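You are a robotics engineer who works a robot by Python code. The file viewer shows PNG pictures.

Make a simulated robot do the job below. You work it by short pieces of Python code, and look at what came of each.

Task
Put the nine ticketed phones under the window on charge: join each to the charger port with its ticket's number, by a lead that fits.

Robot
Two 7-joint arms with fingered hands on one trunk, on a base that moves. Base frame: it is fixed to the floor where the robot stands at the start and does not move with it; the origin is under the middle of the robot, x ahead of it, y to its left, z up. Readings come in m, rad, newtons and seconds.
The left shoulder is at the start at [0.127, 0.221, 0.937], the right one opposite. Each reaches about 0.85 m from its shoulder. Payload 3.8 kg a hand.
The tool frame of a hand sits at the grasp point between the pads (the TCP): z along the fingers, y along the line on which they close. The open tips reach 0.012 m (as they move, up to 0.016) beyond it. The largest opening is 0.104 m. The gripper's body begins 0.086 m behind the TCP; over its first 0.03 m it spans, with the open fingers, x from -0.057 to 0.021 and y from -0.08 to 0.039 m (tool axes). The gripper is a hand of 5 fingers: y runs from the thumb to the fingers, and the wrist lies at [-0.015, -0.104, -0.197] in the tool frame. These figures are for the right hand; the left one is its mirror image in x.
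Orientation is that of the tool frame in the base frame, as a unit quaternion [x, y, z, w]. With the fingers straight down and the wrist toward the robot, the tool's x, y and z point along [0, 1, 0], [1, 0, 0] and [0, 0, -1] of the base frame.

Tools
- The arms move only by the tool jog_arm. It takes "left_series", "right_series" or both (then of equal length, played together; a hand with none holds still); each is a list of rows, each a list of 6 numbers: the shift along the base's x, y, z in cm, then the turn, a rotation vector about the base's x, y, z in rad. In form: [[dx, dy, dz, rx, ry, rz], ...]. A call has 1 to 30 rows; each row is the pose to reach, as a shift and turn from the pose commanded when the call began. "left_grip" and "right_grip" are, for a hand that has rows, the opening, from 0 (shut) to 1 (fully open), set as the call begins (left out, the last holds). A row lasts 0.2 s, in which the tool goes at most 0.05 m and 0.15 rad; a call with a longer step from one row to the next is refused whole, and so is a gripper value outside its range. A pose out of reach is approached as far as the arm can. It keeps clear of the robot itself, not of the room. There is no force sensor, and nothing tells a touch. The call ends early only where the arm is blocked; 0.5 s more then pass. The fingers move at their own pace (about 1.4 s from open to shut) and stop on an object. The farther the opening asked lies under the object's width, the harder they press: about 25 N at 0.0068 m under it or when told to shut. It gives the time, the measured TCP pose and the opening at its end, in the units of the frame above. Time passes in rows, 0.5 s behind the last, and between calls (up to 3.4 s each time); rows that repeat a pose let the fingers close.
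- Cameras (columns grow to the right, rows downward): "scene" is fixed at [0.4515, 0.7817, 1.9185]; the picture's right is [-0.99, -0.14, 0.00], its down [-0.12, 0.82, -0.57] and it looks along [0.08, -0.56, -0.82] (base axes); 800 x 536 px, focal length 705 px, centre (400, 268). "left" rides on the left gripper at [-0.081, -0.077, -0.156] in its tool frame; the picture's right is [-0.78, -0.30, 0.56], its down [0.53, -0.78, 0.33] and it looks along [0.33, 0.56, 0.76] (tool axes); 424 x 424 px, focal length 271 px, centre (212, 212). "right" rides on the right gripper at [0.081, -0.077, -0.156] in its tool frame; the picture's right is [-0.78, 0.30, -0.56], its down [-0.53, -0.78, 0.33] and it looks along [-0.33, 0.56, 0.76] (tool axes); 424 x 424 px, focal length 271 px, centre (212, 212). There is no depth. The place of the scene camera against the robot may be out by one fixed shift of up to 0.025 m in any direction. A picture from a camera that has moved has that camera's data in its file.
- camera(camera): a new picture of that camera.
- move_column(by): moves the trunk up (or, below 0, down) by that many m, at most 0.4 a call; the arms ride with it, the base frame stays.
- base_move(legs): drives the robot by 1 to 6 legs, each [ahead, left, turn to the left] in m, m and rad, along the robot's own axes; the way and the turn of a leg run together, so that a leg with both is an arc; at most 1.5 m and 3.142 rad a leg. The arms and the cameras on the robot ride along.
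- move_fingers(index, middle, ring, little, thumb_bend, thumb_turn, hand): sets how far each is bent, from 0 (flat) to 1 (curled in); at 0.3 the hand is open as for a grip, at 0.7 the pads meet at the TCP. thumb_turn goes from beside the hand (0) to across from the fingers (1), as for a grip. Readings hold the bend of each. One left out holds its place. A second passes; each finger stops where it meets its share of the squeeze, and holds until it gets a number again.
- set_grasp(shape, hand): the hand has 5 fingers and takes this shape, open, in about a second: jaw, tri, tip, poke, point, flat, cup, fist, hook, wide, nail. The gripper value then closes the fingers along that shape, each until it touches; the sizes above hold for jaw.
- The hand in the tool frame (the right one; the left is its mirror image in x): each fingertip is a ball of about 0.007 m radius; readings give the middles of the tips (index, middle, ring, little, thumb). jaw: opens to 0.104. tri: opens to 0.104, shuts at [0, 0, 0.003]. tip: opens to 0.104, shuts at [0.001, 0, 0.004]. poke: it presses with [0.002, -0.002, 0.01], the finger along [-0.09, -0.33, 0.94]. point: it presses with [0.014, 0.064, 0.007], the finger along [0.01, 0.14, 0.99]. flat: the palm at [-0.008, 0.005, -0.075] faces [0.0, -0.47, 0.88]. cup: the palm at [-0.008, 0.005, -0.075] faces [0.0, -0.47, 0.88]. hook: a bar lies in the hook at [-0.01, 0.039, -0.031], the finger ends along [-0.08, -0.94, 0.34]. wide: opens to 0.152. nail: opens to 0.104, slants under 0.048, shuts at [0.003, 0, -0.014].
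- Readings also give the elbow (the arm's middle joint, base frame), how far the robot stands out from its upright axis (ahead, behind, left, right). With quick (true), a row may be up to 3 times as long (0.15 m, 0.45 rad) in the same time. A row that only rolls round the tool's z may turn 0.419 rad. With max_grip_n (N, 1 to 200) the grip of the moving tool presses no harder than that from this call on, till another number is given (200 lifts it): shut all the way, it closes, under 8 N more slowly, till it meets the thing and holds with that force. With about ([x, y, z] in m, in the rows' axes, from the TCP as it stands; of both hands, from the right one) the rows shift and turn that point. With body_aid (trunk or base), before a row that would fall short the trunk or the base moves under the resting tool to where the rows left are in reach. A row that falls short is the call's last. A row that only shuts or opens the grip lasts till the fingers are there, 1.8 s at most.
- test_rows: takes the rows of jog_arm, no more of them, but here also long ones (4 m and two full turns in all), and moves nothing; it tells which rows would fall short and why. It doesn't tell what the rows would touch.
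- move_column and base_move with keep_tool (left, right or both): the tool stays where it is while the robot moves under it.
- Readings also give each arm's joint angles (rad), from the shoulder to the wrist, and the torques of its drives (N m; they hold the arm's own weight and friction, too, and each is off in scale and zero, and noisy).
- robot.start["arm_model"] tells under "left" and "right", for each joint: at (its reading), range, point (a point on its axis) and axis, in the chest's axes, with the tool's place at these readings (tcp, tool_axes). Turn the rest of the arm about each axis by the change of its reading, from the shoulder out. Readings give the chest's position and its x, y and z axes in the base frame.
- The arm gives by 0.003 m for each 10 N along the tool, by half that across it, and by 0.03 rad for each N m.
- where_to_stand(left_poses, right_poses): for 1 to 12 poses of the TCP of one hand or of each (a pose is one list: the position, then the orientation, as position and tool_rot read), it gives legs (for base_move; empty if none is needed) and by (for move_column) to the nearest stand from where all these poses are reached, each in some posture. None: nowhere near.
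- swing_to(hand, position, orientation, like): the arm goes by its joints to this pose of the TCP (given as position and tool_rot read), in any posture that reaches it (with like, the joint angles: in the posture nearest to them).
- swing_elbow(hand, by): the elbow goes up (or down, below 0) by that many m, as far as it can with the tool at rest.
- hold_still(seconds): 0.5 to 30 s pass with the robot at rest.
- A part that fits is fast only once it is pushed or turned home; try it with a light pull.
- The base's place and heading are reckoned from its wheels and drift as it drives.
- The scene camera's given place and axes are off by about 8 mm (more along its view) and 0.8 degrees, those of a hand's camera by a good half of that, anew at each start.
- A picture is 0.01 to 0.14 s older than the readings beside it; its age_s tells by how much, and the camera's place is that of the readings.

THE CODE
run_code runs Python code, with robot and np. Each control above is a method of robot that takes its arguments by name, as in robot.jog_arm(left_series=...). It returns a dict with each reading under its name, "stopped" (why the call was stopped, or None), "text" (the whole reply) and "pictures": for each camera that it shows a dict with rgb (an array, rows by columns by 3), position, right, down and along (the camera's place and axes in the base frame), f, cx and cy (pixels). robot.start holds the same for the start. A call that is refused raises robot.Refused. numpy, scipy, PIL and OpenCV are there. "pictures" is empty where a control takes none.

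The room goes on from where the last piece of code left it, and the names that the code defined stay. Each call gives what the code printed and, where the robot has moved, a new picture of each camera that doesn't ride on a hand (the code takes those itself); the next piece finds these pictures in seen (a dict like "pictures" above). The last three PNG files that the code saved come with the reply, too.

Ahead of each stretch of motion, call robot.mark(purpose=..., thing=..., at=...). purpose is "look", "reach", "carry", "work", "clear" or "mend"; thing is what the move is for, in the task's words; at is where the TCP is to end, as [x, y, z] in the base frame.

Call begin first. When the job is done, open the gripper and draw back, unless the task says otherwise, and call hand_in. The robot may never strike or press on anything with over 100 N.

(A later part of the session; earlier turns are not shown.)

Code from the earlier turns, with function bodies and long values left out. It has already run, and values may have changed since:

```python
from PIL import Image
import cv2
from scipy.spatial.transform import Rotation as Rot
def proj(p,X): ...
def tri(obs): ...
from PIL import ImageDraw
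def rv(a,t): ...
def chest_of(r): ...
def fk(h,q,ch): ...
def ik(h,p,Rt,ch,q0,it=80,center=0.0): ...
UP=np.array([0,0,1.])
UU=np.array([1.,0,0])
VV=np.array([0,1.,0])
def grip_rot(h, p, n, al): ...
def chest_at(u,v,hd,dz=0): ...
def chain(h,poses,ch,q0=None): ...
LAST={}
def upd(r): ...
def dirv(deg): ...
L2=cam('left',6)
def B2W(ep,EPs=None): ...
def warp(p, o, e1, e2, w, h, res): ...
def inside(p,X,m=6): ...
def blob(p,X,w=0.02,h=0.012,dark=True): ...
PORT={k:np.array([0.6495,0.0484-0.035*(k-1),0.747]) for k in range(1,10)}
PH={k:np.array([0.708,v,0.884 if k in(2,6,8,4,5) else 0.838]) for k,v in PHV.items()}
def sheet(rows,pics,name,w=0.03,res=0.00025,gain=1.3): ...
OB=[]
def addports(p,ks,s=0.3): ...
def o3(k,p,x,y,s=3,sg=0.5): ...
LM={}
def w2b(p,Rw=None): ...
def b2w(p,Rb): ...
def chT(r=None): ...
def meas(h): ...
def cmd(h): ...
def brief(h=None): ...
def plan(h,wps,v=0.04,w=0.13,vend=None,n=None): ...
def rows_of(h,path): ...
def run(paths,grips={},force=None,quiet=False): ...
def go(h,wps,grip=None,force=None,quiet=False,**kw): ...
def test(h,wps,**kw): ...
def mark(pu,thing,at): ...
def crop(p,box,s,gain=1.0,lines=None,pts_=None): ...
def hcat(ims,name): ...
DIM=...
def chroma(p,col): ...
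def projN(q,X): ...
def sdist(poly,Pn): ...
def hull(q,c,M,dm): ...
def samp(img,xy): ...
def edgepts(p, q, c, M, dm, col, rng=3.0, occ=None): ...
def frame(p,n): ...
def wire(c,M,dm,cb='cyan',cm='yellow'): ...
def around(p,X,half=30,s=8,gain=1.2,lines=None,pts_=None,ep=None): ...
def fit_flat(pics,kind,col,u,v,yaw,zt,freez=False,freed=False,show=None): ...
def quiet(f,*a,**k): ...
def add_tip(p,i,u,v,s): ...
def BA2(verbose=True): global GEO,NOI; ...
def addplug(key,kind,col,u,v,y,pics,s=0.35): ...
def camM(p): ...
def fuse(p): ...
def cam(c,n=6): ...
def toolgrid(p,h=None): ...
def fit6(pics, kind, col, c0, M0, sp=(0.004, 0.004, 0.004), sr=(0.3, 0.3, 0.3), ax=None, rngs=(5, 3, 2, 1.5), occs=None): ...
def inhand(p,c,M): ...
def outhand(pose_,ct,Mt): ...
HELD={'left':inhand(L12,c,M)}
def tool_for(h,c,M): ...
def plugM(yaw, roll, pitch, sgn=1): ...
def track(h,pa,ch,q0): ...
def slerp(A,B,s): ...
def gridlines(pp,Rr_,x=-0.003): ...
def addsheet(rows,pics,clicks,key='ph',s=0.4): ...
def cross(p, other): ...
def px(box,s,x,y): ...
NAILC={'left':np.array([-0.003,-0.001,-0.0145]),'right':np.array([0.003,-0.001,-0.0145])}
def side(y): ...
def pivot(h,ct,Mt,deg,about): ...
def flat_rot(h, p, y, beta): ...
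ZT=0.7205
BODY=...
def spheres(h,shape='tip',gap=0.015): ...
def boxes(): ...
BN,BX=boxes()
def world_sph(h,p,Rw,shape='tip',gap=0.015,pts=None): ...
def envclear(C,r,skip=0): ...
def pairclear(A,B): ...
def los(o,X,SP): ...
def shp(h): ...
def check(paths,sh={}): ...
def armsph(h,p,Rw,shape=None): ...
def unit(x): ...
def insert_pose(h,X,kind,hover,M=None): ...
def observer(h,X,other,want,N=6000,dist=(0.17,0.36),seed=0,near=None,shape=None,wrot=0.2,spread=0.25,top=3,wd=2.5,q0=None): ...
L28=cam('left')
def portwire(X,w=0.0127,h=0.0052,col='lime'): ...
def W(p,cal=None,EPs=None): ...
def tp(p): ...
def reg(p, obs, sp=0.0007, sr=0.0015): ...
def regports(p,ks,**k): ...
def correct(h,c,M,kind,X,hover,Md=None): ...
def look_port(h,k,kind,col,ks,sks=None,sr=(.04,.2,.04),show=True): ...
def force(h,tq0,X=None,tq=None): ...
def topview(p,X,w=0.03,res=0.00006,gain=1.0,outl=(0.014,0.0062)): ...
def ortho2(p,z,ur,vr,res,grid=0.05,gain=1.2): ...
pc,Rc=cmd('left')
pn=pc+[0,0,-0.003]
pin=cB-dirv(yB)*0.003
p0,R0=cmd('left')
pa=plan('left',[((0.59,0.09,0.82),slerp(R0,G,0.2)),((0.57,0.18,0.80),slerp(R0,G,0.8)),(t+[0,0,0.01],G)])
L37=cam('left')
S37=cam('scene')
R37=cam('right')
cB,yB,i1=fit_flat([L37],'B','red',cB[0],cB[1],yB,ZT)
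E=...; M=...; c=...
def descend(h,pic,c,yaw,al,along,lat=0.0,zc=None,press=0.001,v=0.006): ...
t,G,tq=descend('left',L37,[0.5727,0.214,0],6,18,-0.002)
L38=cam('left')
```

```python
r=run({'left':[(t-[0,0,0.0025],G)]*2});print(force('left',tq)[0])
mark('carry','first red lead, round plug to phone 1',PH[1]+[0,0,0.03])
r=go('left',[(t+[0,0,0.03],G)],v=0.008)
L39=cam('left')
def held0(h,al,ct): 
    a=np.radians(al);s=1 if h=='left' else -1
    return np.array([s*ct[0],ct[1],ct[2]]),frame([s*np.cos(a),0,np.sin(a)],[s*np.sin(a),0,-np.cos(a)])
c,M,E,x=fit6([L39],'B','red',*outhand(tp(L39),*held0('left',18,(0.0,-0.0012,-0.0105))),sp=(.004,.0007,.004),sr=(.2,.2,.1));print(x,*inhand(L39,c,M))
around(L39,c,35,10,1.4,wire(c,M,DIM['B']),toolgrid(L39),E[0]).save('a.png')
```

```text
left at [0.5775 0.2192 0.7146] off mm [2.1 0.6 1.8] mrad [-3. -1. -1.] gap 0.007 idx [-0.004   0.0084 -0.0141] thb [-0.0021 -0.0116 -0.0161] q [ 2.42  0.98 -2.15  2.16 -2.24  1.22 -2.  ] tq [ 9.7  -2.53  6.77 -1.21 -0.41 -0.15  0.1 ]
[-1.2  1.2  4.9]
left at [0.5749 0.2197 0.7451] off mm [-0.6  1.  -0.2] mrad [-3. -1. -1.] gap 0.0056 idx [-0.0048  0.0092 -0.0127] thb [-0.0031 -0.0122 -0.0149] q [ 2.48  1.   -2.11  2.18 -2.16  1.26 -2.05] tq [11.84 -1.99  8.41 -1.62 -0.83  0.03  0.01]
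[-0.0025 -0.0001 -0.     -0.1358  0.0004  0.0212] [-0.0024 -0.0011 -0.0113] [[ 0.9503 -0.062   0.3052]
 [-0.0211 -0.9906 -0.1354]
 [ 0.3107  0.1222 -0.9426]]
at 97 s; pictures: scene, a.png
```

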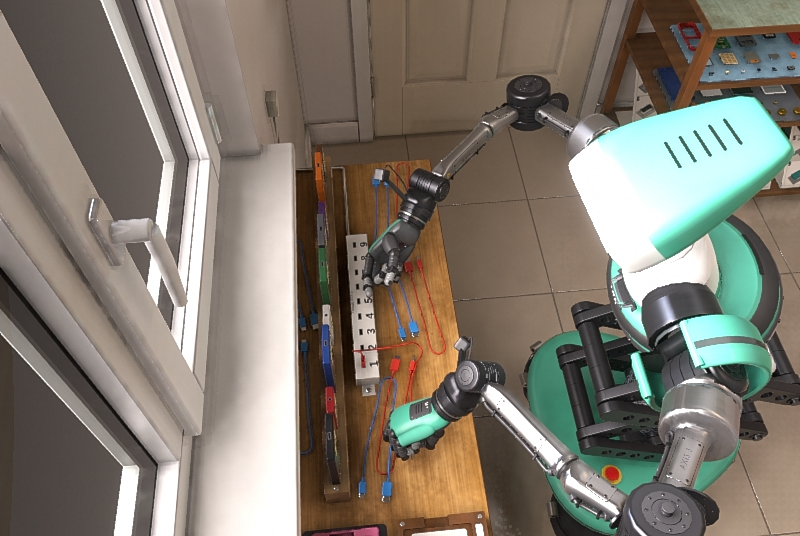

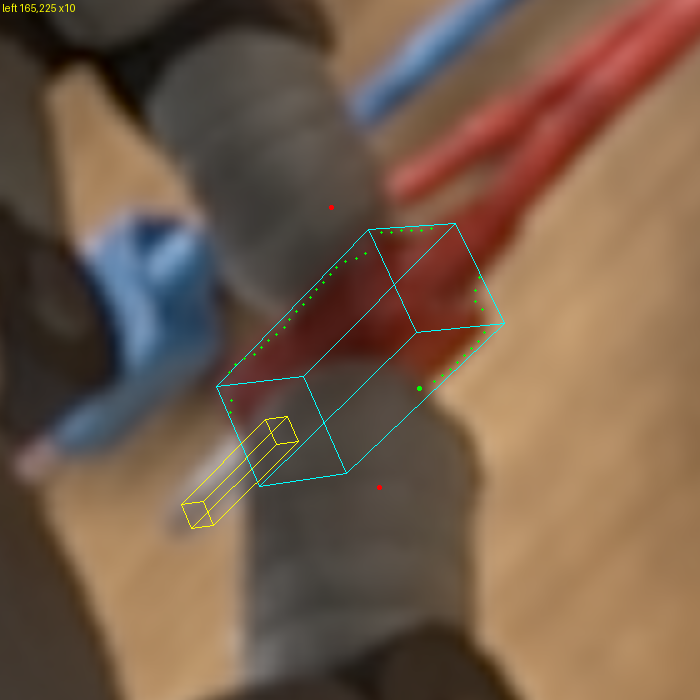

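```python
HELD['left']=inhand(L39,c,M);HELD['left']=(HELD['left'][0],held0('left',18,(0,0,0))[1])
for yaw in(0,-10,-20,10):
    Md=Rot.from_euler('z',yaw,degrees=True).as_matrix()@frame(-UP,-UU)
    pI,RI=insert_pose('left',PH[1],'B',-0.012,Md);C,rr=world_sph('left',pI,RI,'nail',0.012)
    d=np.linalg.norm(np.maximum(np.maximum(BX[None,:,0::2]-C[:,None],C[:,None]-BX[None,:,1::2]),0),axis=2)-rr[:,None]
    print(yaw,[(i,BN[d[i].argmin()],round(d[i].min()*1e3,1)) for i in range(len(C)) if d[i].min()<0.008])
```

```text
0 [(0, 'ph1', np.float64(4.6)), (1, 'ph1', np.float64(7.1)), (3, 'ph1', np.float64(4.1)), (4, 'ph6', np.float64(0.1)), (6, 'ph1', np.float64(-1.5)), (7, 'ph1', np.float64(6.6)), (9, 'ph1', np.float64(4.4))]
-10 [(0, 'ph1', np.float64(4.6)), (1, 'ph2', np.float64(7.1)), (2, 'ph2', np.float64(0.4)), (3, 'ph1', np.float64(4.1)), (4, 'ph6', np.float64(5.1)), (6, 'ph1', np.float64(-5.3)), (7, 'ph1', np.float64(3.1)), (9, 'ph1', np.float64(4.8))]
-20 [(0, 'ph1', np.float64(4.6)), (1, 'ph2', np.float64(7.1)), (2, 'ph2', np.float64(-7.8)), (3, 'ph1', np.float64(4.1)), (6, 'ph1', np.float64(-7.2)), (7, 'ph1', np.float64(-0.8)), (9, 'ph1', np.float64(4.6))]
10 [(0, 'ph1', np.float64(4.6)), (1, 'ph1', np.float64(7.6)), (3, 'ph1', np.float64(4.1)), (4, 'ph6', np.float64(-1.6)), (6, 'ph1', np.float64(1.9)), (9, 'ph1', np.float64(3.5))]
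at 97 s; pictures: none, as the robot has not moved
```

```python
def boxwire(b,col='lime'):
    X=np.array([[b[i],b[2+j],b[4+k]] for i in(0,1) for j in(0,1) for k in(0,1)]);return [(X[i],X[j],col) for i in range(8) for j in range(i) if bin(i^j).count('1')==1]
def facev(p,k,u): 
    a=warp(p,(u,PH[k][1],PH[k][2]-0.02),-VV,UP,0.1,0.07,0.0002);im=Image.fromarray((255*(a/255)**(1/1.4)).astype(np.uint8));d=ImageDraw.Draw(im)
    for x in range(0,500,25): d.line([(x,0),(x,8 if x!=250 else 20)],fill='yellow')
    d.line([(0,75),(20,75)],fill='yellow');return im
def topv(p,k):
    a=warp(p,PH[k],-VV,UU,0.1,0.03,0.0002);im=Image.fromarray((255*(a/255)**(1/1.4)).astype(np.uint8));d=ImageDraw.Draw(im)
    for x in range(0,500,25): d.line([(x,0),(x,8 if x!=250 else 20)],fill='yellow')
    for y in range(0,150,25): d.line([(0,y),(8 if y!=75 else 20,y)],fill='yellow')
    return im
hcat([facev(L2,1,0.6985),facev(L2,2,0.70),facev(L28,6,0.70)],'a.png')
hcat([topv(S37,1),topv(S37,6),topv(L28,3)],'b.png')
```

```text
at 97 s; pictures: a.png, b.png
```

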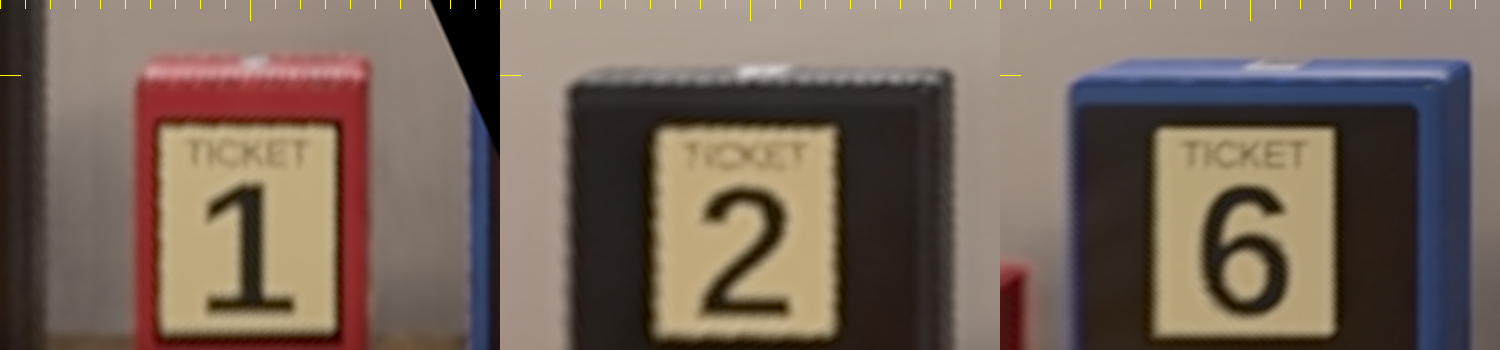

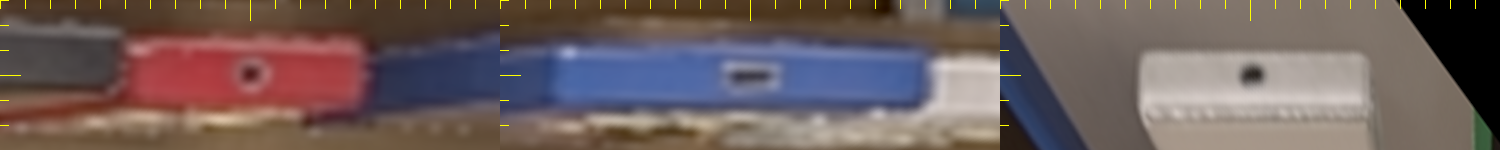

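```python
def spheres(h,shape='tip',gap=0.015):
    g=gap/2+0.007
    if shape=='nail' and gap<0.06: F=[(0.003,g,-0.0145,.007),(0.003,g+0.016,-0.020,.0075),(0.005,g+0.028,-0.037,.008),(0.003,-g,-0.0145,.0075),(0.003,-g-0.026,-0.022,.0085)]
    else: F=[(0,g,0.004,.007),(0.002,g+0.011,-0.012,.008),(0.004,g+0.018,-0.033,.009),(0,-g,0.003,.0075),(0,-g-0.008,-0.023,.0095)]
    A=np.array(F+BODY)
    if h=='left': A[:,0]*=-1
    return A
PH[7]=PH[9]+2*(PH[9]-PH[1])/5;BN,BX=boxes()
for i,n in enumerate(BN):
    if n[:2]=='ph' and int(n[2]) in(2,6,8,4,5): BX[i,2]-=0.0015;BX[i,3]+=0.0015
Md1=Rot.from_euler('z',-2,degrees=True).as_matrix()@frame(-UP,-UU)
pI,RI=insert_pose('left',PH[1],'B',0.012,Md1);p0,R0=cmd('left')
pa=plan('left',[((0.60,0.19,0.83),slerp(R0,RI,0.45)),(pI+[-0.045,0.002,0.008],slerp(R0,RI,0.9)),(pI,RI)],v=0.035,w=0.11,vend=0.012);check({'left':pa})
r=run({'left':pa},{'left':0.0},force=12)
L40=cam('left');R40=cam('right');S40=cam('scene')
def ring(X,r=0.002,col='lime'):
    C=[X+r*(np.cos(a)*UU+np.sin(a)*VV) for a in np.linspace(0,2*np.pi,13)];return [(C[i],C[i+1],col) for i in range(12)]
c0,M0=outhand(tp(L40),*HELD['left']);w_=wire(c0,M0,DIM['B'])+ring(PH[1])
hcat([around(L40,c0,55,6,1.3,w_),around(R40,c0,30,9,1.5,w_),around(S40,c0,25,10,1.2,w_)],'a.png')
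```

```text
left n 21 err 0.0000 margin 0.12 |j6| 1.31 body ((0.0085, 7, 'ph1'), 20) fingers ((0.003, 4, 'ph6'), 20) q [ 2.29  0.52 -1.98  1.83 -2.62  1.76  0.18]
between (0.1046, 20)
left at [0.7135 0.1563 0.869 ] off mm [-1.6  1.7  0.2] mrad [ 1.  2. -3.] gap 0.0043 idx [-0.0037  0.0082 -0.0126] thb [-0.0021 -0.0114 -0.0142] q [ 2.37  0.51 -2.04  1.85 -2.56  1.74  0.22] tq [14.48 -0.7   8.15 -2.98 -1.12  0.57 -0.08]
at 102 s; pictures: scene, a.png
```

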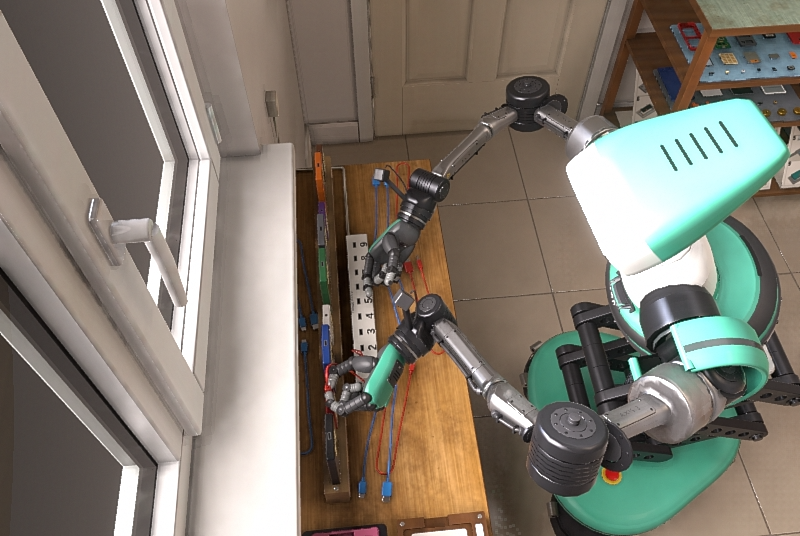

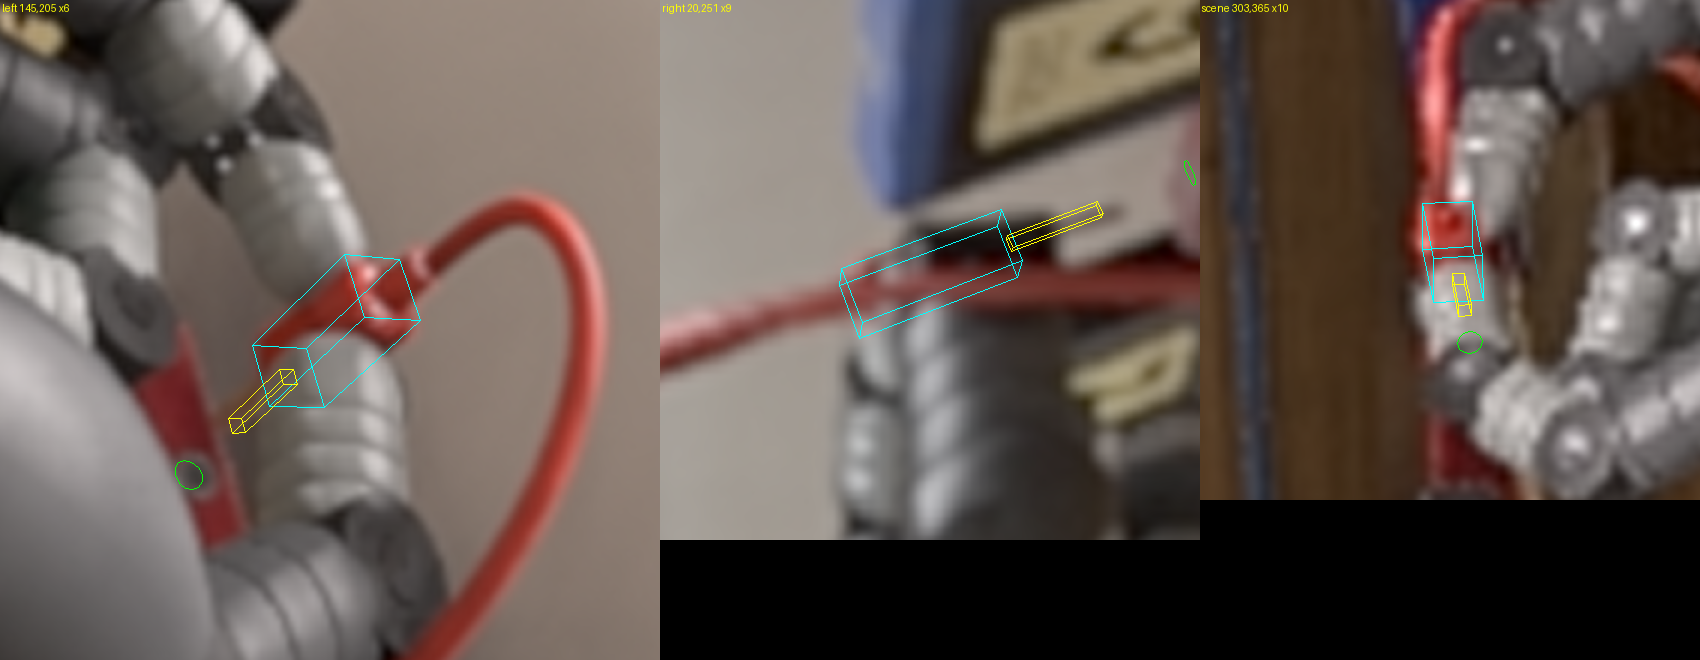

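```python
TK={k:PH[k]+[-0.0072 if k in(1,3,9,7) else -0.0067,0,-0.0308] for k in PH}
def ticket(p,k,X=None):
    X=TK[k] if X is None else X;res=0.0002;w,h=0.052,0.058;q=W(p)
    a=warp(p,X,-VV,UP,w,h,res);g=a[...,0]*0.3+a[...,1]*0.7;H_,W_=g.shape;out={}
    ok=lambda Y:inside(p,Y,3)
    for nm,sg in[('l',-1),('r',1),('t',-1),('b',1)]:
        vals=[];half=0.018 if nm in'lr' else 0.021
        for s_ in np.linspace(-0.014,0.014,15):
            Y=X+(-VV*sg*half+UP*s_ if nm in'lr' else -UP*sg*half-VV*s_)
            if not ok(Y): continue
            if nm in'lr': j=int(H_/2-s_/res);prof=g[j-2:j+3].mean(0);col=a[j];c0=W_/2
            else: j=int(W_/2+s_/res);prof=g[:,j-2:j+3].mean(1);col=a[:,j];c0=H_/2
            d=-sg*np.gradient(prof);i0=int(c0+sg*half/res);lo=i0-16;seg=d[lo:i0+17];i=seg.argmax()
            ci=col[lo+i-sg*9]
            if i<3 or i>29 or seg[i]<2 or not(ci[0]>ci[2]*1.2 and 0.8<ci[1]/(ci[0]+1)<1.02): continue
            ww=np.clip(seg-seg[i]*0.5,0,None)*(np.abs(np.arange(33)-i)<10);vals.append((((ww*np.arange(33)).sum()/ww.sum()+lo+.5)-c0)*res-sg*half)
        if len(vals)>=5 and np.median(np.abs(vals-np.median(vals)))<0.0003: out[nm]=np.median(vals)
    return out
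def tkobs(p,k,full=True):
    o=ticket(p,k)
    if full and len(o)<4: return None
    hx=[o[n] for n in'lr' if n in o];vy=[o[n] for n in'tb' if n in o]
    if not hx or not vy: return None
    return proj(W(p),TK[k]-VV*np.mean(hx)-UP*np.mean(vy)),o
for nm in['L','L1','L2','L3','L13','L21','L28','L40','R','R1','R13','R21','R28','R40']:
    p=globals()[nm];got=[]
    for k in PH:
        if inside(p,TK[k],10):
            t_=tkobs(p,k)
            if t_: OB.append((('tk',k),p,*t_[0],0.35));got.append((k,round((t_[1]['r']-t_[1]['l'])*1e3,1),round((t_[1]['b']-t_[1]['t'])*1e3,1)))
    print(nm,[(k,float(a),float(b)) for k,a,b in got])
cnt={k:sum(o[0]==('tk',k) for o in OB) for k in PH};print(cnt)
OB[:]=[o for o in OB if not(o[0][0]=='tk' and cnt[o[0][1]]<2)]
for k in PH:
    if cnt[k]>=2: LM[('tk',k)]=TK[k]
s=BA2()
for k in PH: print(k,PH[k],LM.get(('tk',k),PH[k])-PH[k])
def enh(p,X,half,s,lines=None):
    im=around(p,X,half,s,1.0);a=np.asarray(im,float);g=a[20:].mean(2);lo,hi=np.percentile(g,[3,97]);a=np.clip((a-lo)/(hi-lo)*230+12,0,255);return Image.fromarray(a.astype(np.uint8))
tip0=c0+M0[:,0]*0.022
hcat([enh(L40,tip0,16,20),enh(R40,tip0,16,20)],'a.png');print([np.round(proj(W(p),tip0))-16 for p in(L40,R40)])
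```

```text
L []
L1 []
L2 [(2, -0.7, -0.9), (1, -1.3, -1.1)]
L3 [(2, -1.0, -1.3)]
L13 [(1, -1.2, -0.9), (6, -0.6, -0.5), (3, -2.5, -1.7), (8, 0.5, -0.1), (4, 0.8, 0.1)]
L21 [(1, -1.1, -0.7), (6, -0.6, -0.4), (3, -2.3, -1.6), (8, 0.6, -0.1)]
L28 [(1, -1.1, -0.9), (6, -0.7, -0.9), (3, -1.3, -1.0)]
L40 []
R [(4, -0.2, 1.3), (5, 0.4, 0.9)]
R1 []
R13 [(6, 0.6, 0.1), (3, -1.8, -1.4), (8, -0.9, -0.6)]
R21 [(6, 0.4, 0.1), (3, -1.9, -1.4), (8, -1.0, -0.6)]
R28 [(8, -0.3, -0.9)]
R40 [(3, 0.7, -1.3), (8, -0.5, -0.9)]
{2: 2, 1: 4, 6: 5, 3: 6, 8: 6, 4: 2, 9: 0, 5: 1, 7: 0}
rms 0.4105723757151712
{'scene': array([-0.009 ,  0.0048, -0.0074,  0.0139, -0.0026,  0.0046]), 'left': array([ 0.0053, -0.002 , -0.0079, -0.003 ,  0.0003,  0.0035]), 'right': array([-0.0005,  0.0011,  0.0039,  0.0003, -0.0015, -0.0019])}
sd [0.0004 0.0005 0.0006 0.0018 0.0018 0.0016 0.0007 0.0006 0.0008 0.0019 0.0022 0.0019]
{0: array([0., 0., 0.]), 1: array([0.001 , 0.0021, 0.0016])} GEO [ 0.6468  0.0477  0.75    0.0001 -0.035 ] [0.0011 0.001  0.0006 0.0001 0.0001]
big [(('tip', 4), 'left', [-0.1, -0.8]), (('tip', 0), 'left', [0.3, 1.1]), (('tip', 4), 'left', [-0.2, -0.9]), (('tip', 0), 'left', [1.3, 0.6]), (('tip', 0), 'left', [1.1, 0.6]), (('tip', 0), 'left', [0.3, 0.4]), (('tip', 0), 'right', [-0.6, -0.3]), (('tip', 4), 'right', [-0.4, 0.5]), (('tip', 0), 'left', [-2.7, 0.2]), (('tip', 4), 'left', [-1.3, 2.2]), (('tip', 0), 'right', [0.6, 0.9]), (('tip', 4), 'right', [0.9, 1.4])]
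pose noise rms [0.0003 0.0002 0.0003 0.0006 0.0006 0.0006]
2 [0.7054 0.2359 0.8844] [-0.0073 -0.0001 -0.0304]
1 [0.7052 0.1538 0.8404] [-0.0073 -0.0001 -0.0304]
6 [0.7058 0.0716 0.8843] [-0.0075  0.     -0.0304]
3 [ 0.7058 -0.0103  0.8403] [-0.0074  0.     -0.0306]
8 [ 0.7057 -0.0922  0.8844] [-0.007  -0.     -0.0306]
4 [ 0.706  -0.1739  0.884 ] [-0.0071 -0.0002 -0.0304]
9 [ 0.7058 -0.2556  0.8408] [0. 0. 0.]
5 [ 0.706  -0.3377  0.8849] [0. 0. 0.]
7 [ 0.706  -0.4194  0.8408] [0. 0. 0.]
[array([168., 259.]), array([ 52., 258.])]
at 102 s; pictures: a.png
```

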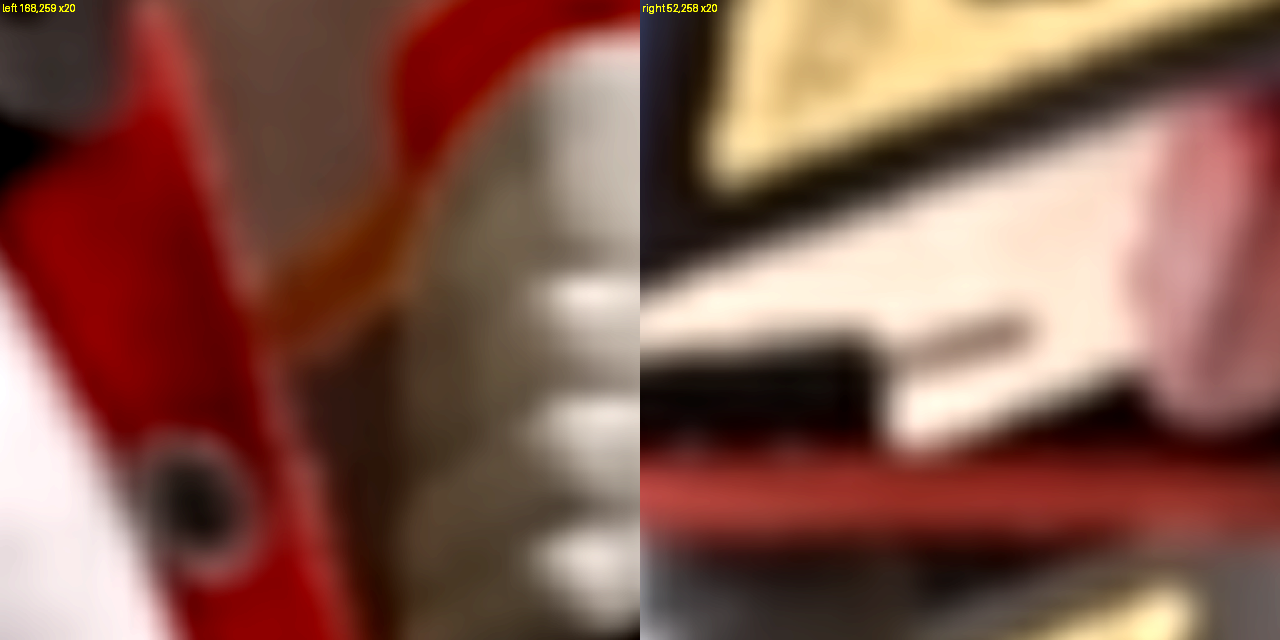

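```python
for k in PH: TK[k]=PH[k]+[-0.0073,0,-0.0305]
PH[7]=np.array([0.7062,-0.4195,0.8404]);PH[9][2]=0.8404;PH[5][2]=0.8843
def regauto(p,extra=[],ports=[],tks=None,**kw):
    p.pop('adj',None);obs=list(extra)+[(PORT[i],blob(p,PORT[i],0.022,0.012)[1]) for i in ports];used=[]
    for k in (PH if tks is None else tks):
        if inside(p,TK[k],10):
            t_=tkobs(p,k)
            if t_: obs.append((TK[k],t_[0]));used.append(k)
    print('tickets',used);reg(p,obs,**kw)
regauto(L40,[(PH[1],px((168,259),20,192,503))]);regauto(R40,ports=[2,6,7,8])
X,e=tri([(W(L40),*px((168,259),20,262,325)),(W(R40),*px((52,258),20,392,329))]);print('tip',np.round((X-PH[1])*1e3,1),e)
c0,M0=outhand(tp(L40),*HELD['left'])
c,M,E,x=fit6([L40],'B','red',c0,M0,sp=(.004,.0007,.004),sr=(.2,.2,.05));print(x,inhand(L40,c,M)[0],M[:,0],'tip',np.round((c+M[:,0]*0.022-PH[1])*1e3,1))
print('axis from centre to tip',unit(X-c),np.linalg.norm(X-c))
w_=wire(c,M,DIM['B'])+ring(PH[1]);hcat([around(L40,c+M[:,0]*0.01,32,10,1.3,w_,[(X,'red')],E[0]),around(R40,c+M[:,0]*0.01,20,16,1.5,w_,[(X,'red')])],'a.png')
```

```text
tickets []
reg left [-0.7  0.  -0.1 -0.1 -0.5  0.1] res px [-0.1  0. ]
tickets [8]
reg right [ 0.  -0.4  0.8  0.2  0.5 -3.3] res px [ 0.1  0.1  0.2 -1.2 -0.1 -0.  -0.1  0.   0.   0.2]
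tip [-1.2  2.9  8.6] [array([-0.3,  0.1]), array([-0.1, -0.1])]
[ 0.0008  0.     -0.0005  0.0473 -0.026  -0.0559] [-0.0017 -0.0011 -0.0105] [-0.0255  0.0581 -0.998 ] tip [-1.1  1.5 11.6]
axis from centre to tip [-0.0261  0.1062 -0.994 ] 0.025118638977992495
at 102 s; pictures: a.png
```

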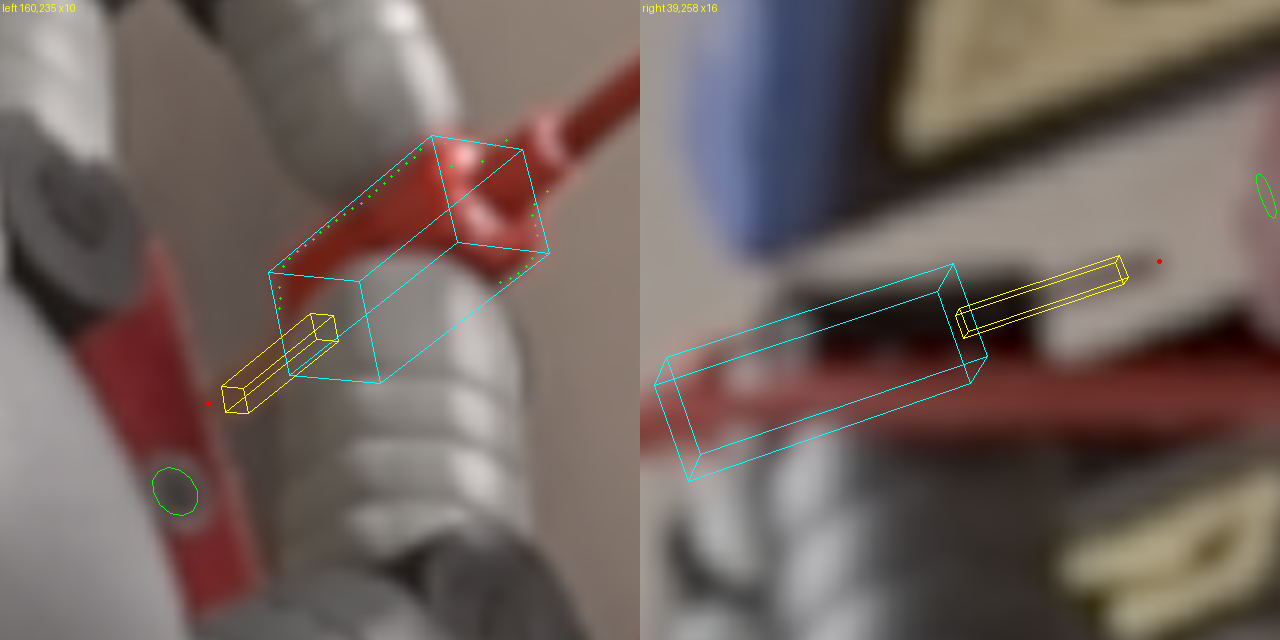

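```python
def tkwire(k,col='lime'):
    C=[TK[k]+VV*a*0.0177+UP*b*0.0207 for a,b in[(1,1),(1,-1),(-1,-1),(-1,1)]];return [(C[i],C[(i+1)%4],col) for i in range(4)]
def topwire(k,col='cyan'):
    w,t=(0.0375,0.0068) if k in(2,6,8,4,5) else (0.023,0.007)
    C=[PH[k]+VV*a*w+UU*b*t for a,b in[(1,1),(1,-1),(-1,-1),(-1,1)]];return [(C[i],C[(i+1)%4],col) for i in range(4)]
regauto(R40,ports=[2,7,8],tks=[3,8])
print(ticket(R40,6),ticket(R40,3),ticket(R40,2),ticket(R40,1))
crop(R40,(35,215,135,305),10,1.5,sum([tkwire(k)+topwire(k) for k in(2,1,6,3)],[])).save('a.png')
```

```text
tickets [8]
reg right [-0.  -0.3  0.7  0.1  0.6 -3.1] res px [ 0.1 -0.  -0.1 -0.1 -0.1 -0.1  0.1  0.2]
{'t': np.float64(0.0006370503153201972), 'b': np.float64(-0.00013692317678030627)} {'t': np.float64(0.000981427375022697), 'b': np.float64(-0.0005844392897563881)} {'b': np.float64(0.00038890674663164676)} {'t': np.float64(0.0007685935603074269)}
at 102 s; pictures: a.png
```

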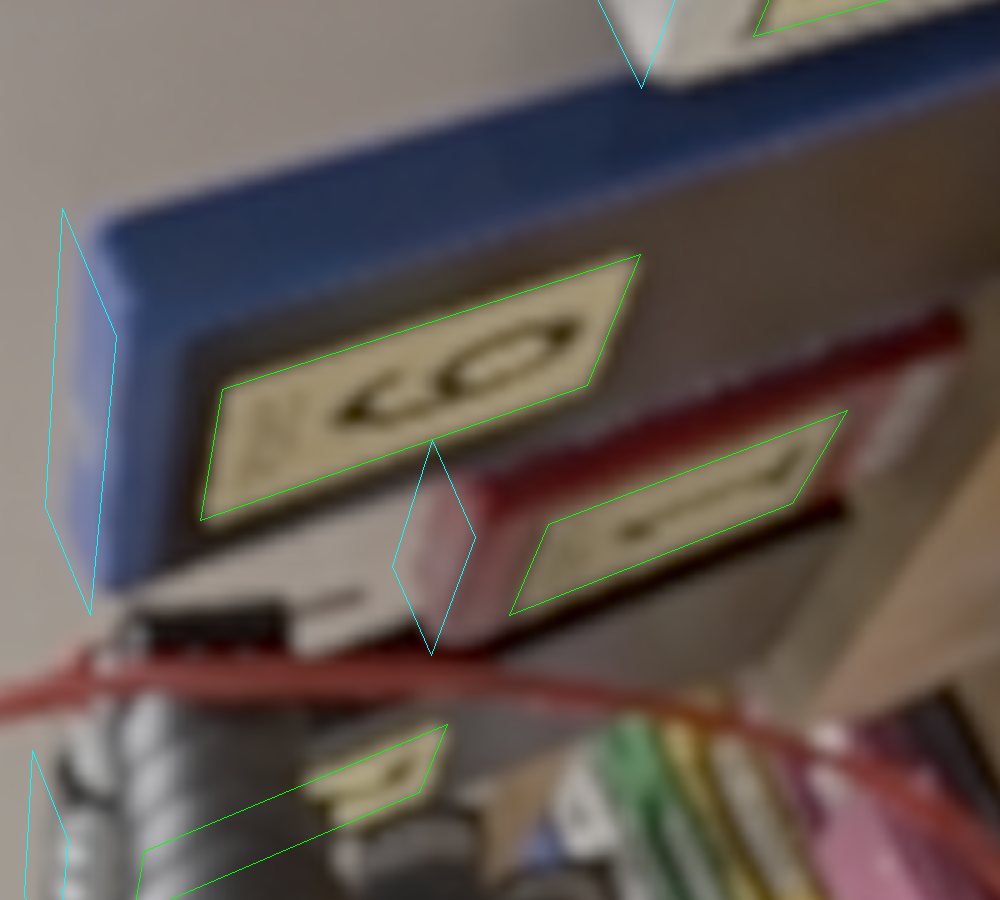

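```python
DIM['B'].update(L=0.0205,ml=0.0132,mw=0.0026,mh=0.0026)
X,e=tri([(W(L40),*px((168,259),20,262,325)),(W(R40),*px((52,258),20,392,329))]);X=X+[0,-0.0002,0.0003]
axs=unit([-0.04,0.075,-1]);M=frame(axs,M[:,2]);c=X-axs*(0.01025+0.0132);HELD['left']=inhand(L40,c,M);print(HELD['left'][0])
pn,Rn=correct('left',c,M,'B',PH[1],0.0025,frame(-UP,M[:,2]))
mark('work','first red lead, round plug into phone 1',pn-[0,0,0.015])
r=go('left',[(pn,Rn)],v=0.004,w=0.04)
L41=cam('left');R41=cam('right');R41['adj']=R40['adj']
c0,M0=outhand(tp(L41),*HELD['left']);tip0=c0+M0[:,0]*0.02345;print(np.round((tip0-PH[1])*1e3,1),M0[:,0])
hcat([enh(L41,PH[1],16,20),enh(R41,PH[1],16,20)],'a.png');print([np.round(proj(W(p),PH[1]))-16 for p in(L41,R41)],[(proj(W(p),Y)-np.round(proj(W(p),PH[1]))+16.5)*20 for p in(L41,R41) for Y in(tip0,PH[1])])
```

```text
[-0.0006 -0.0004 -0.0099]
left at [0.7151 0.1523 0.8637] off mm [-0.4 -1.   0.8] mrad [ 2.  5. -5.] gap 0.004 idx [-0.0037  0.0082 -0.0126] thb [-0.0021 -0.0114 -0.0142] q [ 2.34  0.52 -2.03  1.84 -2.58  1.73  0.3 ] tq [14.28 -0.46  8.35 -2.86 -1.12  0.51 -0.07]
[ 1.1 -2.   3.7] [-0.0013  0.0001 -1.    ]
[array([160., 258.]), array([ 61., 254.])] [array([422.2413, 346.913 ]), array([333.3753, 338.4156]), array([278.6632, 321.4027]), array([339.96  , 324.1683])]
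at 103 s; pictures: scene, a.png
```

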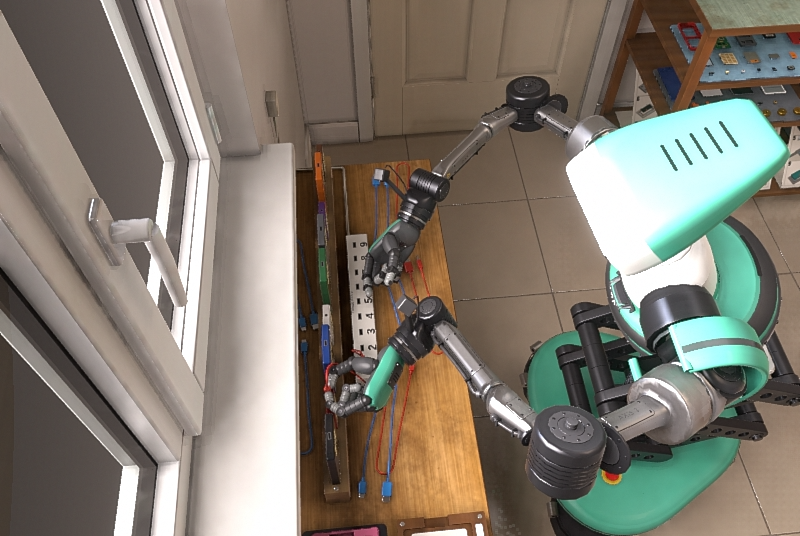

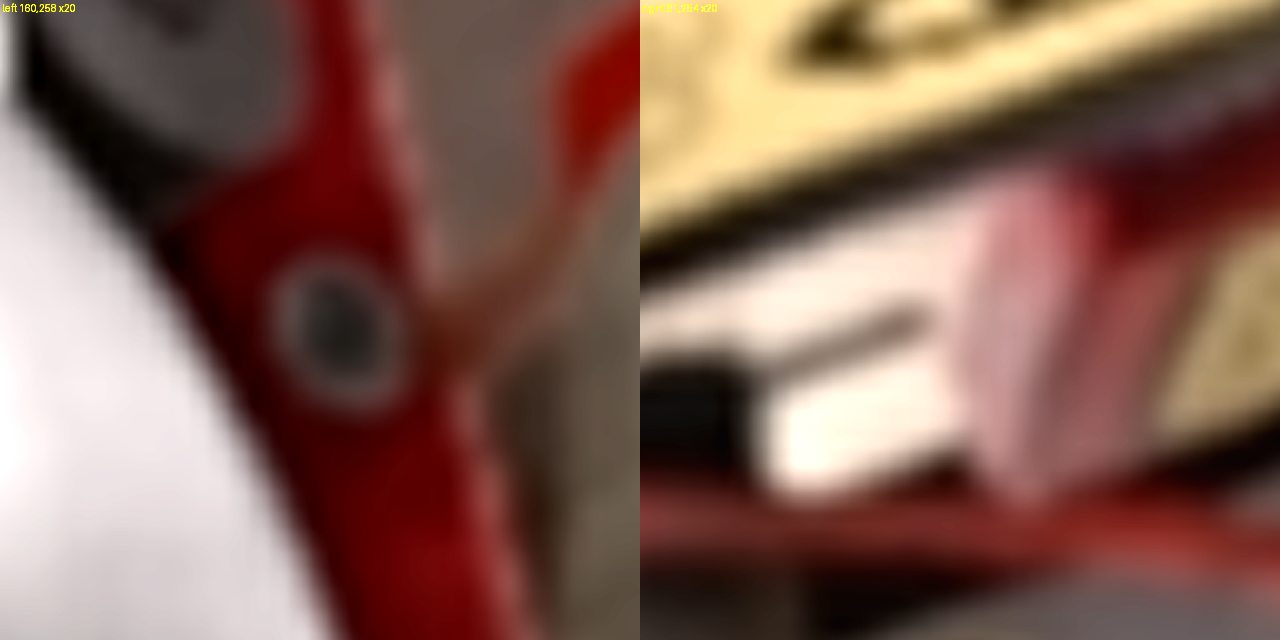

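```python
regauto(L41,[(PH[1],px((160,258),20,341,331))],tks=[])
X,e=tri([(W(L41),*px((160,258),20,425,345)),(W(R41),*px((61,254),20,290,314))]);print('tip',np.round((X-PH[1])*1e3,1),e)
c0,M0=outhand(tp(L41),*HELD['left']);print(np.round((c0+M0[:,0]*0.02345-PH[1])*1e3,1))
pc,Rc=cmd('left');d=PH[1]+[0,0,0.0015]-X
r=go('left',[(pc+d,Rc)],v=0.002)
L42=cam('left');R42=cam('right');R42['adj']=R40['adj']
hcat([enh(L42,PH[1],16,20),enh(R42,PH[1],16,20)],'a.png');print([np.round(proj(W(p),PH[1]))-16 for p in(L42,R42)])
```

```text
tickets []
reg left [-0.2  0.2 -0.1 -0.2 -0.2  0. ] res px [-0.  0.]
tip [ 1.4 -1.9  2.9] [array([-0.1,  0. ]), array([-0., -0.])]
[ 0.9 -2.2  3.5]
left at [0.7148 0.1528 0.8618] off mm [ 0.7 -2.4  0.3] mrad [ 2.  5. -5.] gap 0.004 idx [-0.0037  0.0082 -0.0126] thb [-0.0021 -0.0114 -0.0142] q [ 2.34  0.52 -2.03  1.85 -2.58  1.72  0.3 ] tq [14.29  0.53  7.83 -2.3  -1.23  0.6  -0.05]
[array([163., 259.]), array([ 61., 254.])]
at 104 s; pictures: scene, a.png
```

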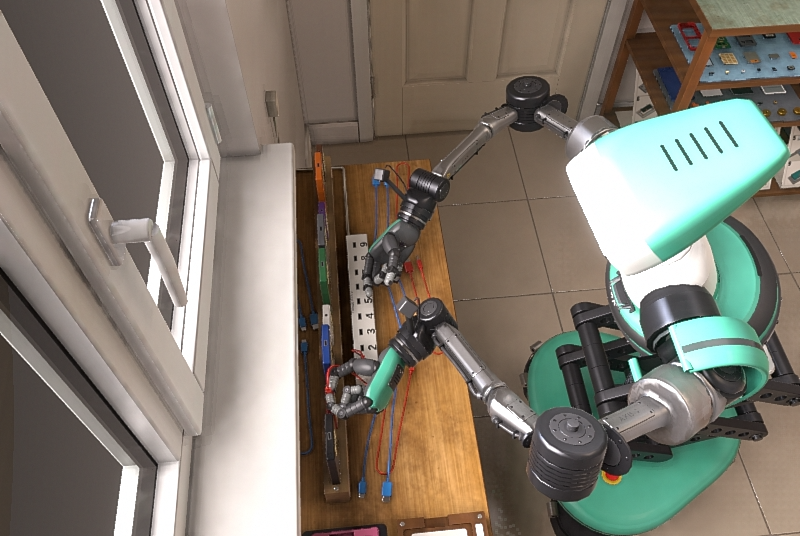

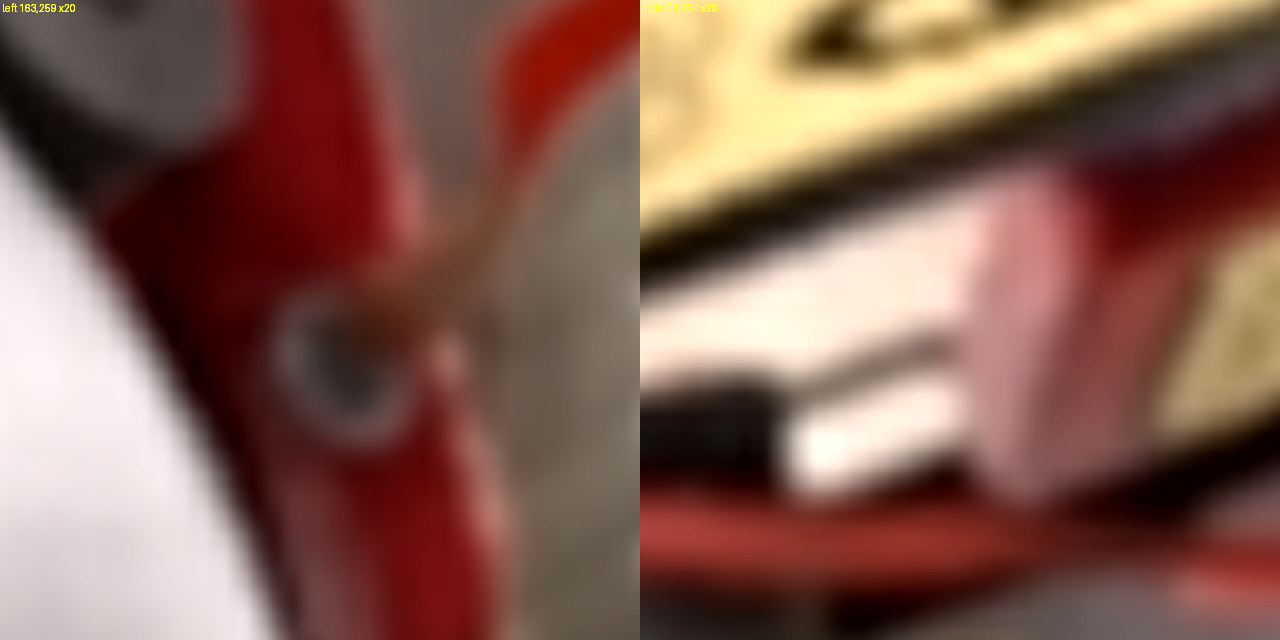

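```python
regauto(L42,[(PH[1],px((163,259),20,345,367))],tks=[])
X,e=tri([(W(L42),*px((163,259),20,365,325)),(W(R42),*px((61,254),20,325,341))]);print('tip',np.round((X-PH[1])*1e3,1),e)
pc,Rc=cmd('left');d=PH[1]-X;d[2]=0;TQ0=np.array(LAST['left_joint torques'])
r=run({'left':[(pc+d-[0,0,z],Rc) for z in(0.0005,0.002,0.004,0.006)]});print(force('left',TQ0,PH[1]))
L43=cam('left');R43=cam('right');R43['adj']=R40['adj']
hcat([enh(L43,PH[1],16,20),enh(R43,PH[1],16,20)],'a.png')
```

```text
tickets []
reg left [-0.7 -1.1  0.1  0.6 -0.5  0.2] res px [-0.1 -0.1]
tip [-0.1  1.   1.2] [array([-0.6,  0.1]), array([-0.3, -0.2])]
left at [0.7143 0.1546 0.8559] off mm [0.1 0.4 0.4] mrad [ 2.  5. -5.] gap 0.0041 idx [-0.0037  0.0082 -0.0126] thb [-0.0021 -0.0114 -0.0142] q [ 2.33  0.52 -2.04  1.85 -2.59  1.72  0.31] tq [13.72 -0.39  7.39 -2.23 -0.9   0.31 -0.09]
(array([-0.7,  0.8,  1.6]), array([ 0.3 , -0.54, -0.09, -0.21,  0.11,  0.03,  0.  ]))
at 105 s; pictures: scene, a.png
```

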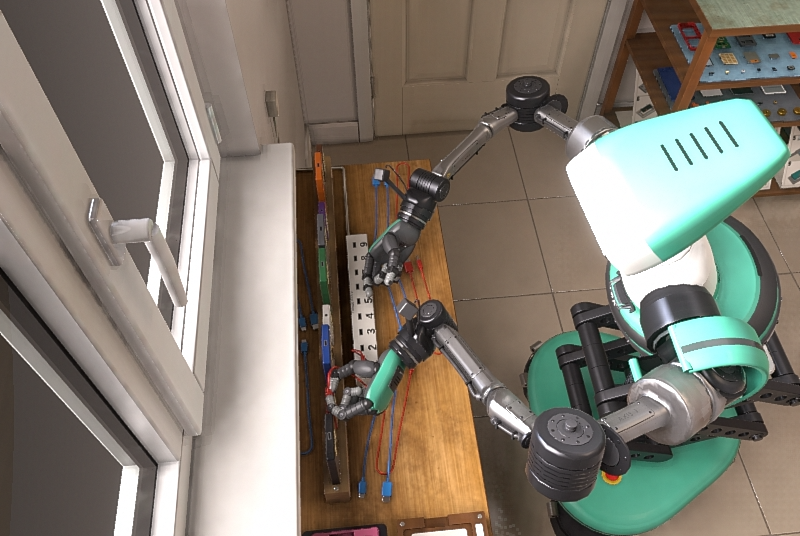

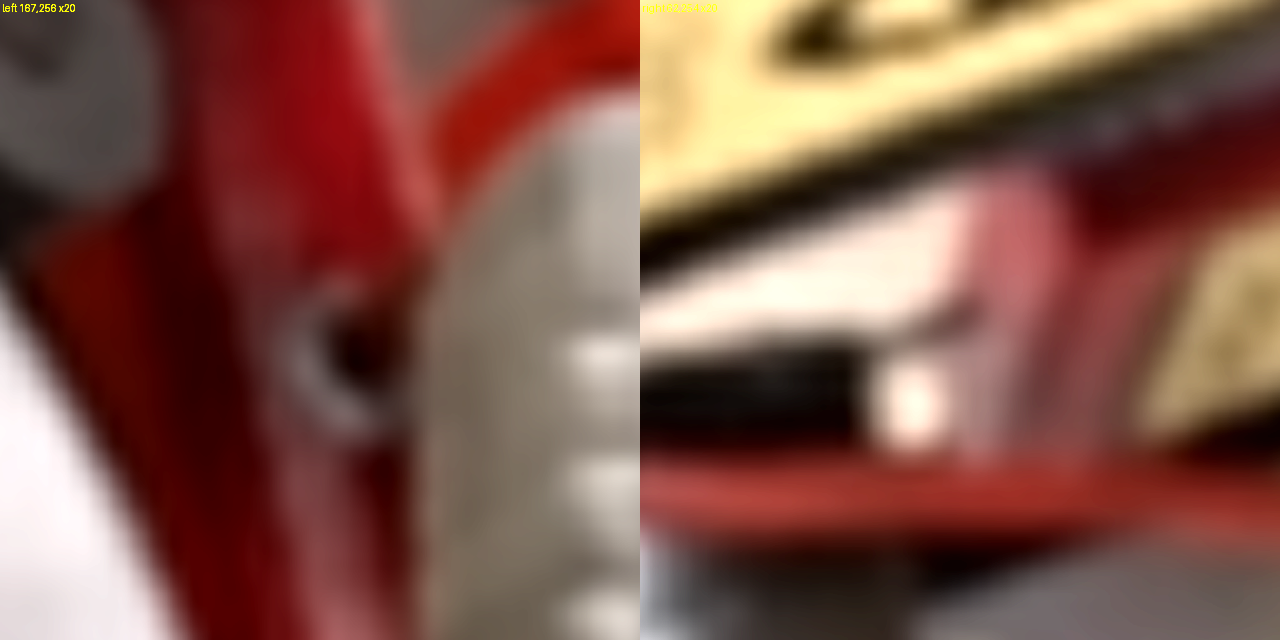

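```python
pc,Rc=cmd('left');pv=np.array([-0.003,-0.001,-0.011]);Rn=Rot.from_euler('y',5,degrees=True)*Rc
pn=pc+Rc.apply(pv)-Rn.apply(pv)
r=go('left',[(pn-[0,0,0.005],Rn),(pn-[0,0,0.0115],Rn)],v=0.0025,w=0.04,grip=0.0,force=20);print(force('left',TQ0,PH[1]))
L44=cam('left');R44=cam('right');R44['adj']=R40['adj']
c0,M0=outhand(tp(L44),*HELD['left']);print(np.round((c0+M0[:,0]*0.02345-PH[1])*1e3,1))
hcat([around(L44,PH[1],35,9,1.3),enh(R44,PH[1],16,20)],'a.png')
```

```text
left at [0.7126 0.1531 0.8489] off mm [-1.1 -1.1  5.8] mrad [  4. -10.  -1.] gap 0.003 idx [-0.0039  0.0084 -0.0131] thb [-0.0029 -0.0116 -0.0152] q [ 2.32  0.52 -2.02  1.83 -2.53  1.71  0.25] tq [ 9.13 -0.68  4.49 -0.6   0.72 -0.45 -0.27]
(array([-0.2,  1.4, 10. ]), array([ 0.56, -0.28, -0.31, -0.  ,  0.09, -0.04,  0.09]))
[ -2.5  -0.7 -11.1]
at 107 s; pictures: scene, a.png
```

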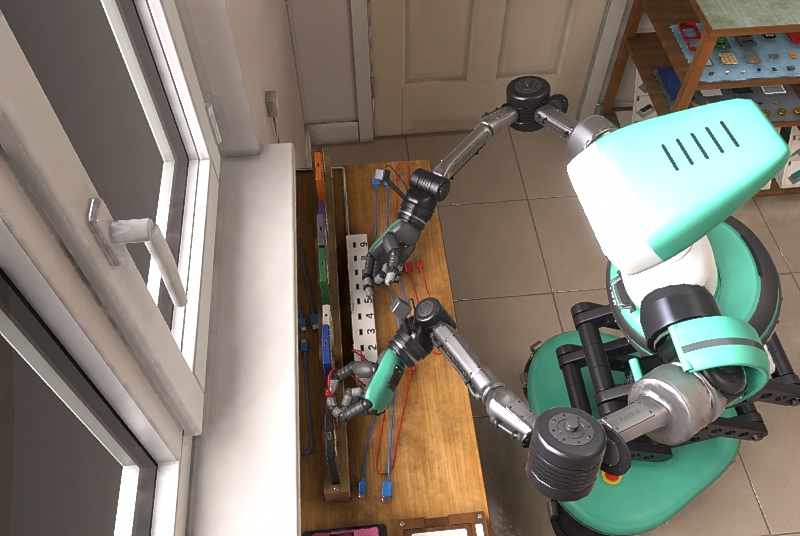

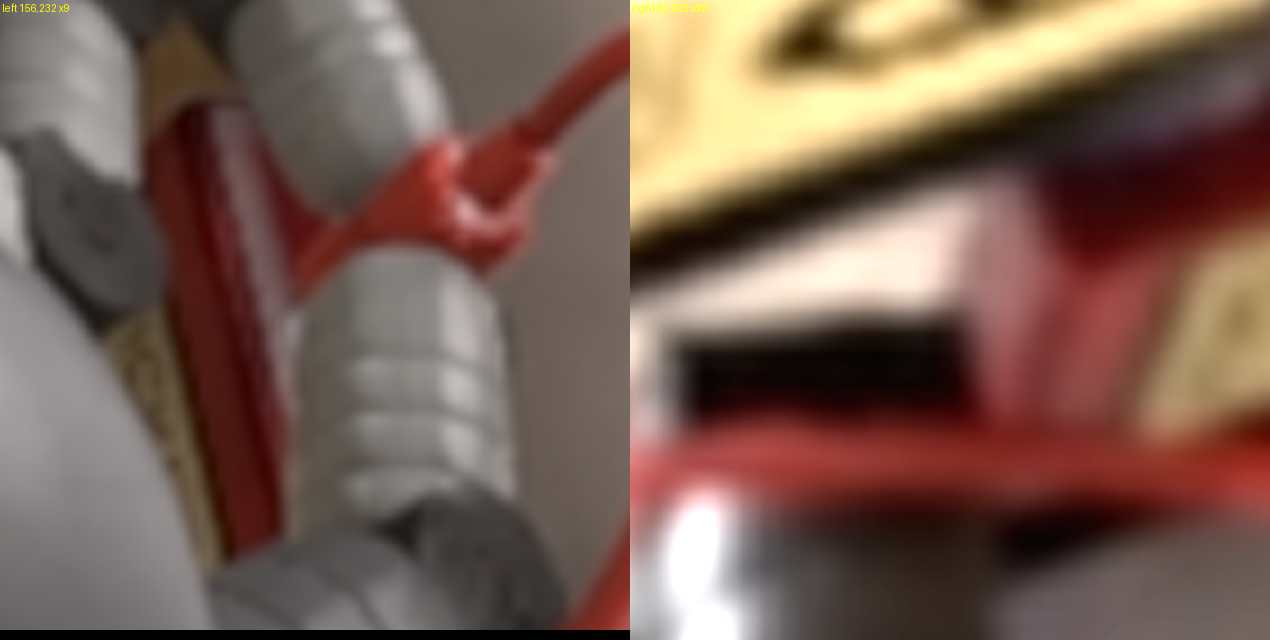

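```python
pc,Rc=cmd('left')
r=go('left',[(pc+[0.0003,0,-0.003],Rc)],v=0.0015);print(force('left',TQ0,PH[1]))
L45=cam('left');R45=cam('right');R45['adj']=R40['adj']
def shift_between(a,b,box):
    A=np.asarray(a['rgb'],np.float32)[box[1]:box[3],box[0]:box[2]].mean(2);B=np.asarray(b['rgb'],np.float32)[box[1]:box[3],box[0]:box[2]].mean(2)
    cc,Wm=cv2.findTransformECC(A,B,np.eye(2,3,dtype=np.float32),cv2.MOTION_TRANSLATION,(3,100,1e-6),None,1);return np.round(Wm[:,2],2),round(cc,3)
print('plug',shift_between(L44,L45,(203,245,220,264)),'phone',shift_between(L44,L45,(172,268,186,292)),'thumb',shift_between(L44,L45,(195,262,215,290)))
def seated(X,kind,depth=None):
    dm=DIM[kind];return X+UP*(dm['L']/2+dm['ml']-(dm['ml'] if depth is None else depth)),frame(-UP,-UU)
hcat([around(L44,PH[1],35,9,1.3),around(L45,PH[1],35,9,1.3,wire(*seated(PH[1],'B'),DIM['B'])+topwire(1,'lime'))],'a.png')
```

```text
left at [0.7139 0.1543 0.8431] off mm [-0.1  0.1  3. ] mrad [ 4. -6. -4.] gap 0.0034 idx [-0.0041  0.0075 -0.0125] thb [-0.0029 -0.0104 -0.0146] q [ 2.32  0.52 -2.02  1.83 -2.53  1.71  0.26] tq [ 9.43 -0.7   5.31 -1.    0.52 -0.16 -0.27]
(array([0.4, 1.1, 8.4]), array([ 0.04, -0.46,  0.08, -0.25,  0.12,  0.04,  0.04]))
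plug (array([ 0.45, -1.03], dtype=float32), 0.861) phone (array([-0.09, -0.15], dtype=float32), 0.85) thumb (array([ 0.48, -0.84], dtype=float32), 0.978)
at 108 s; pictures: scene, a.png
```

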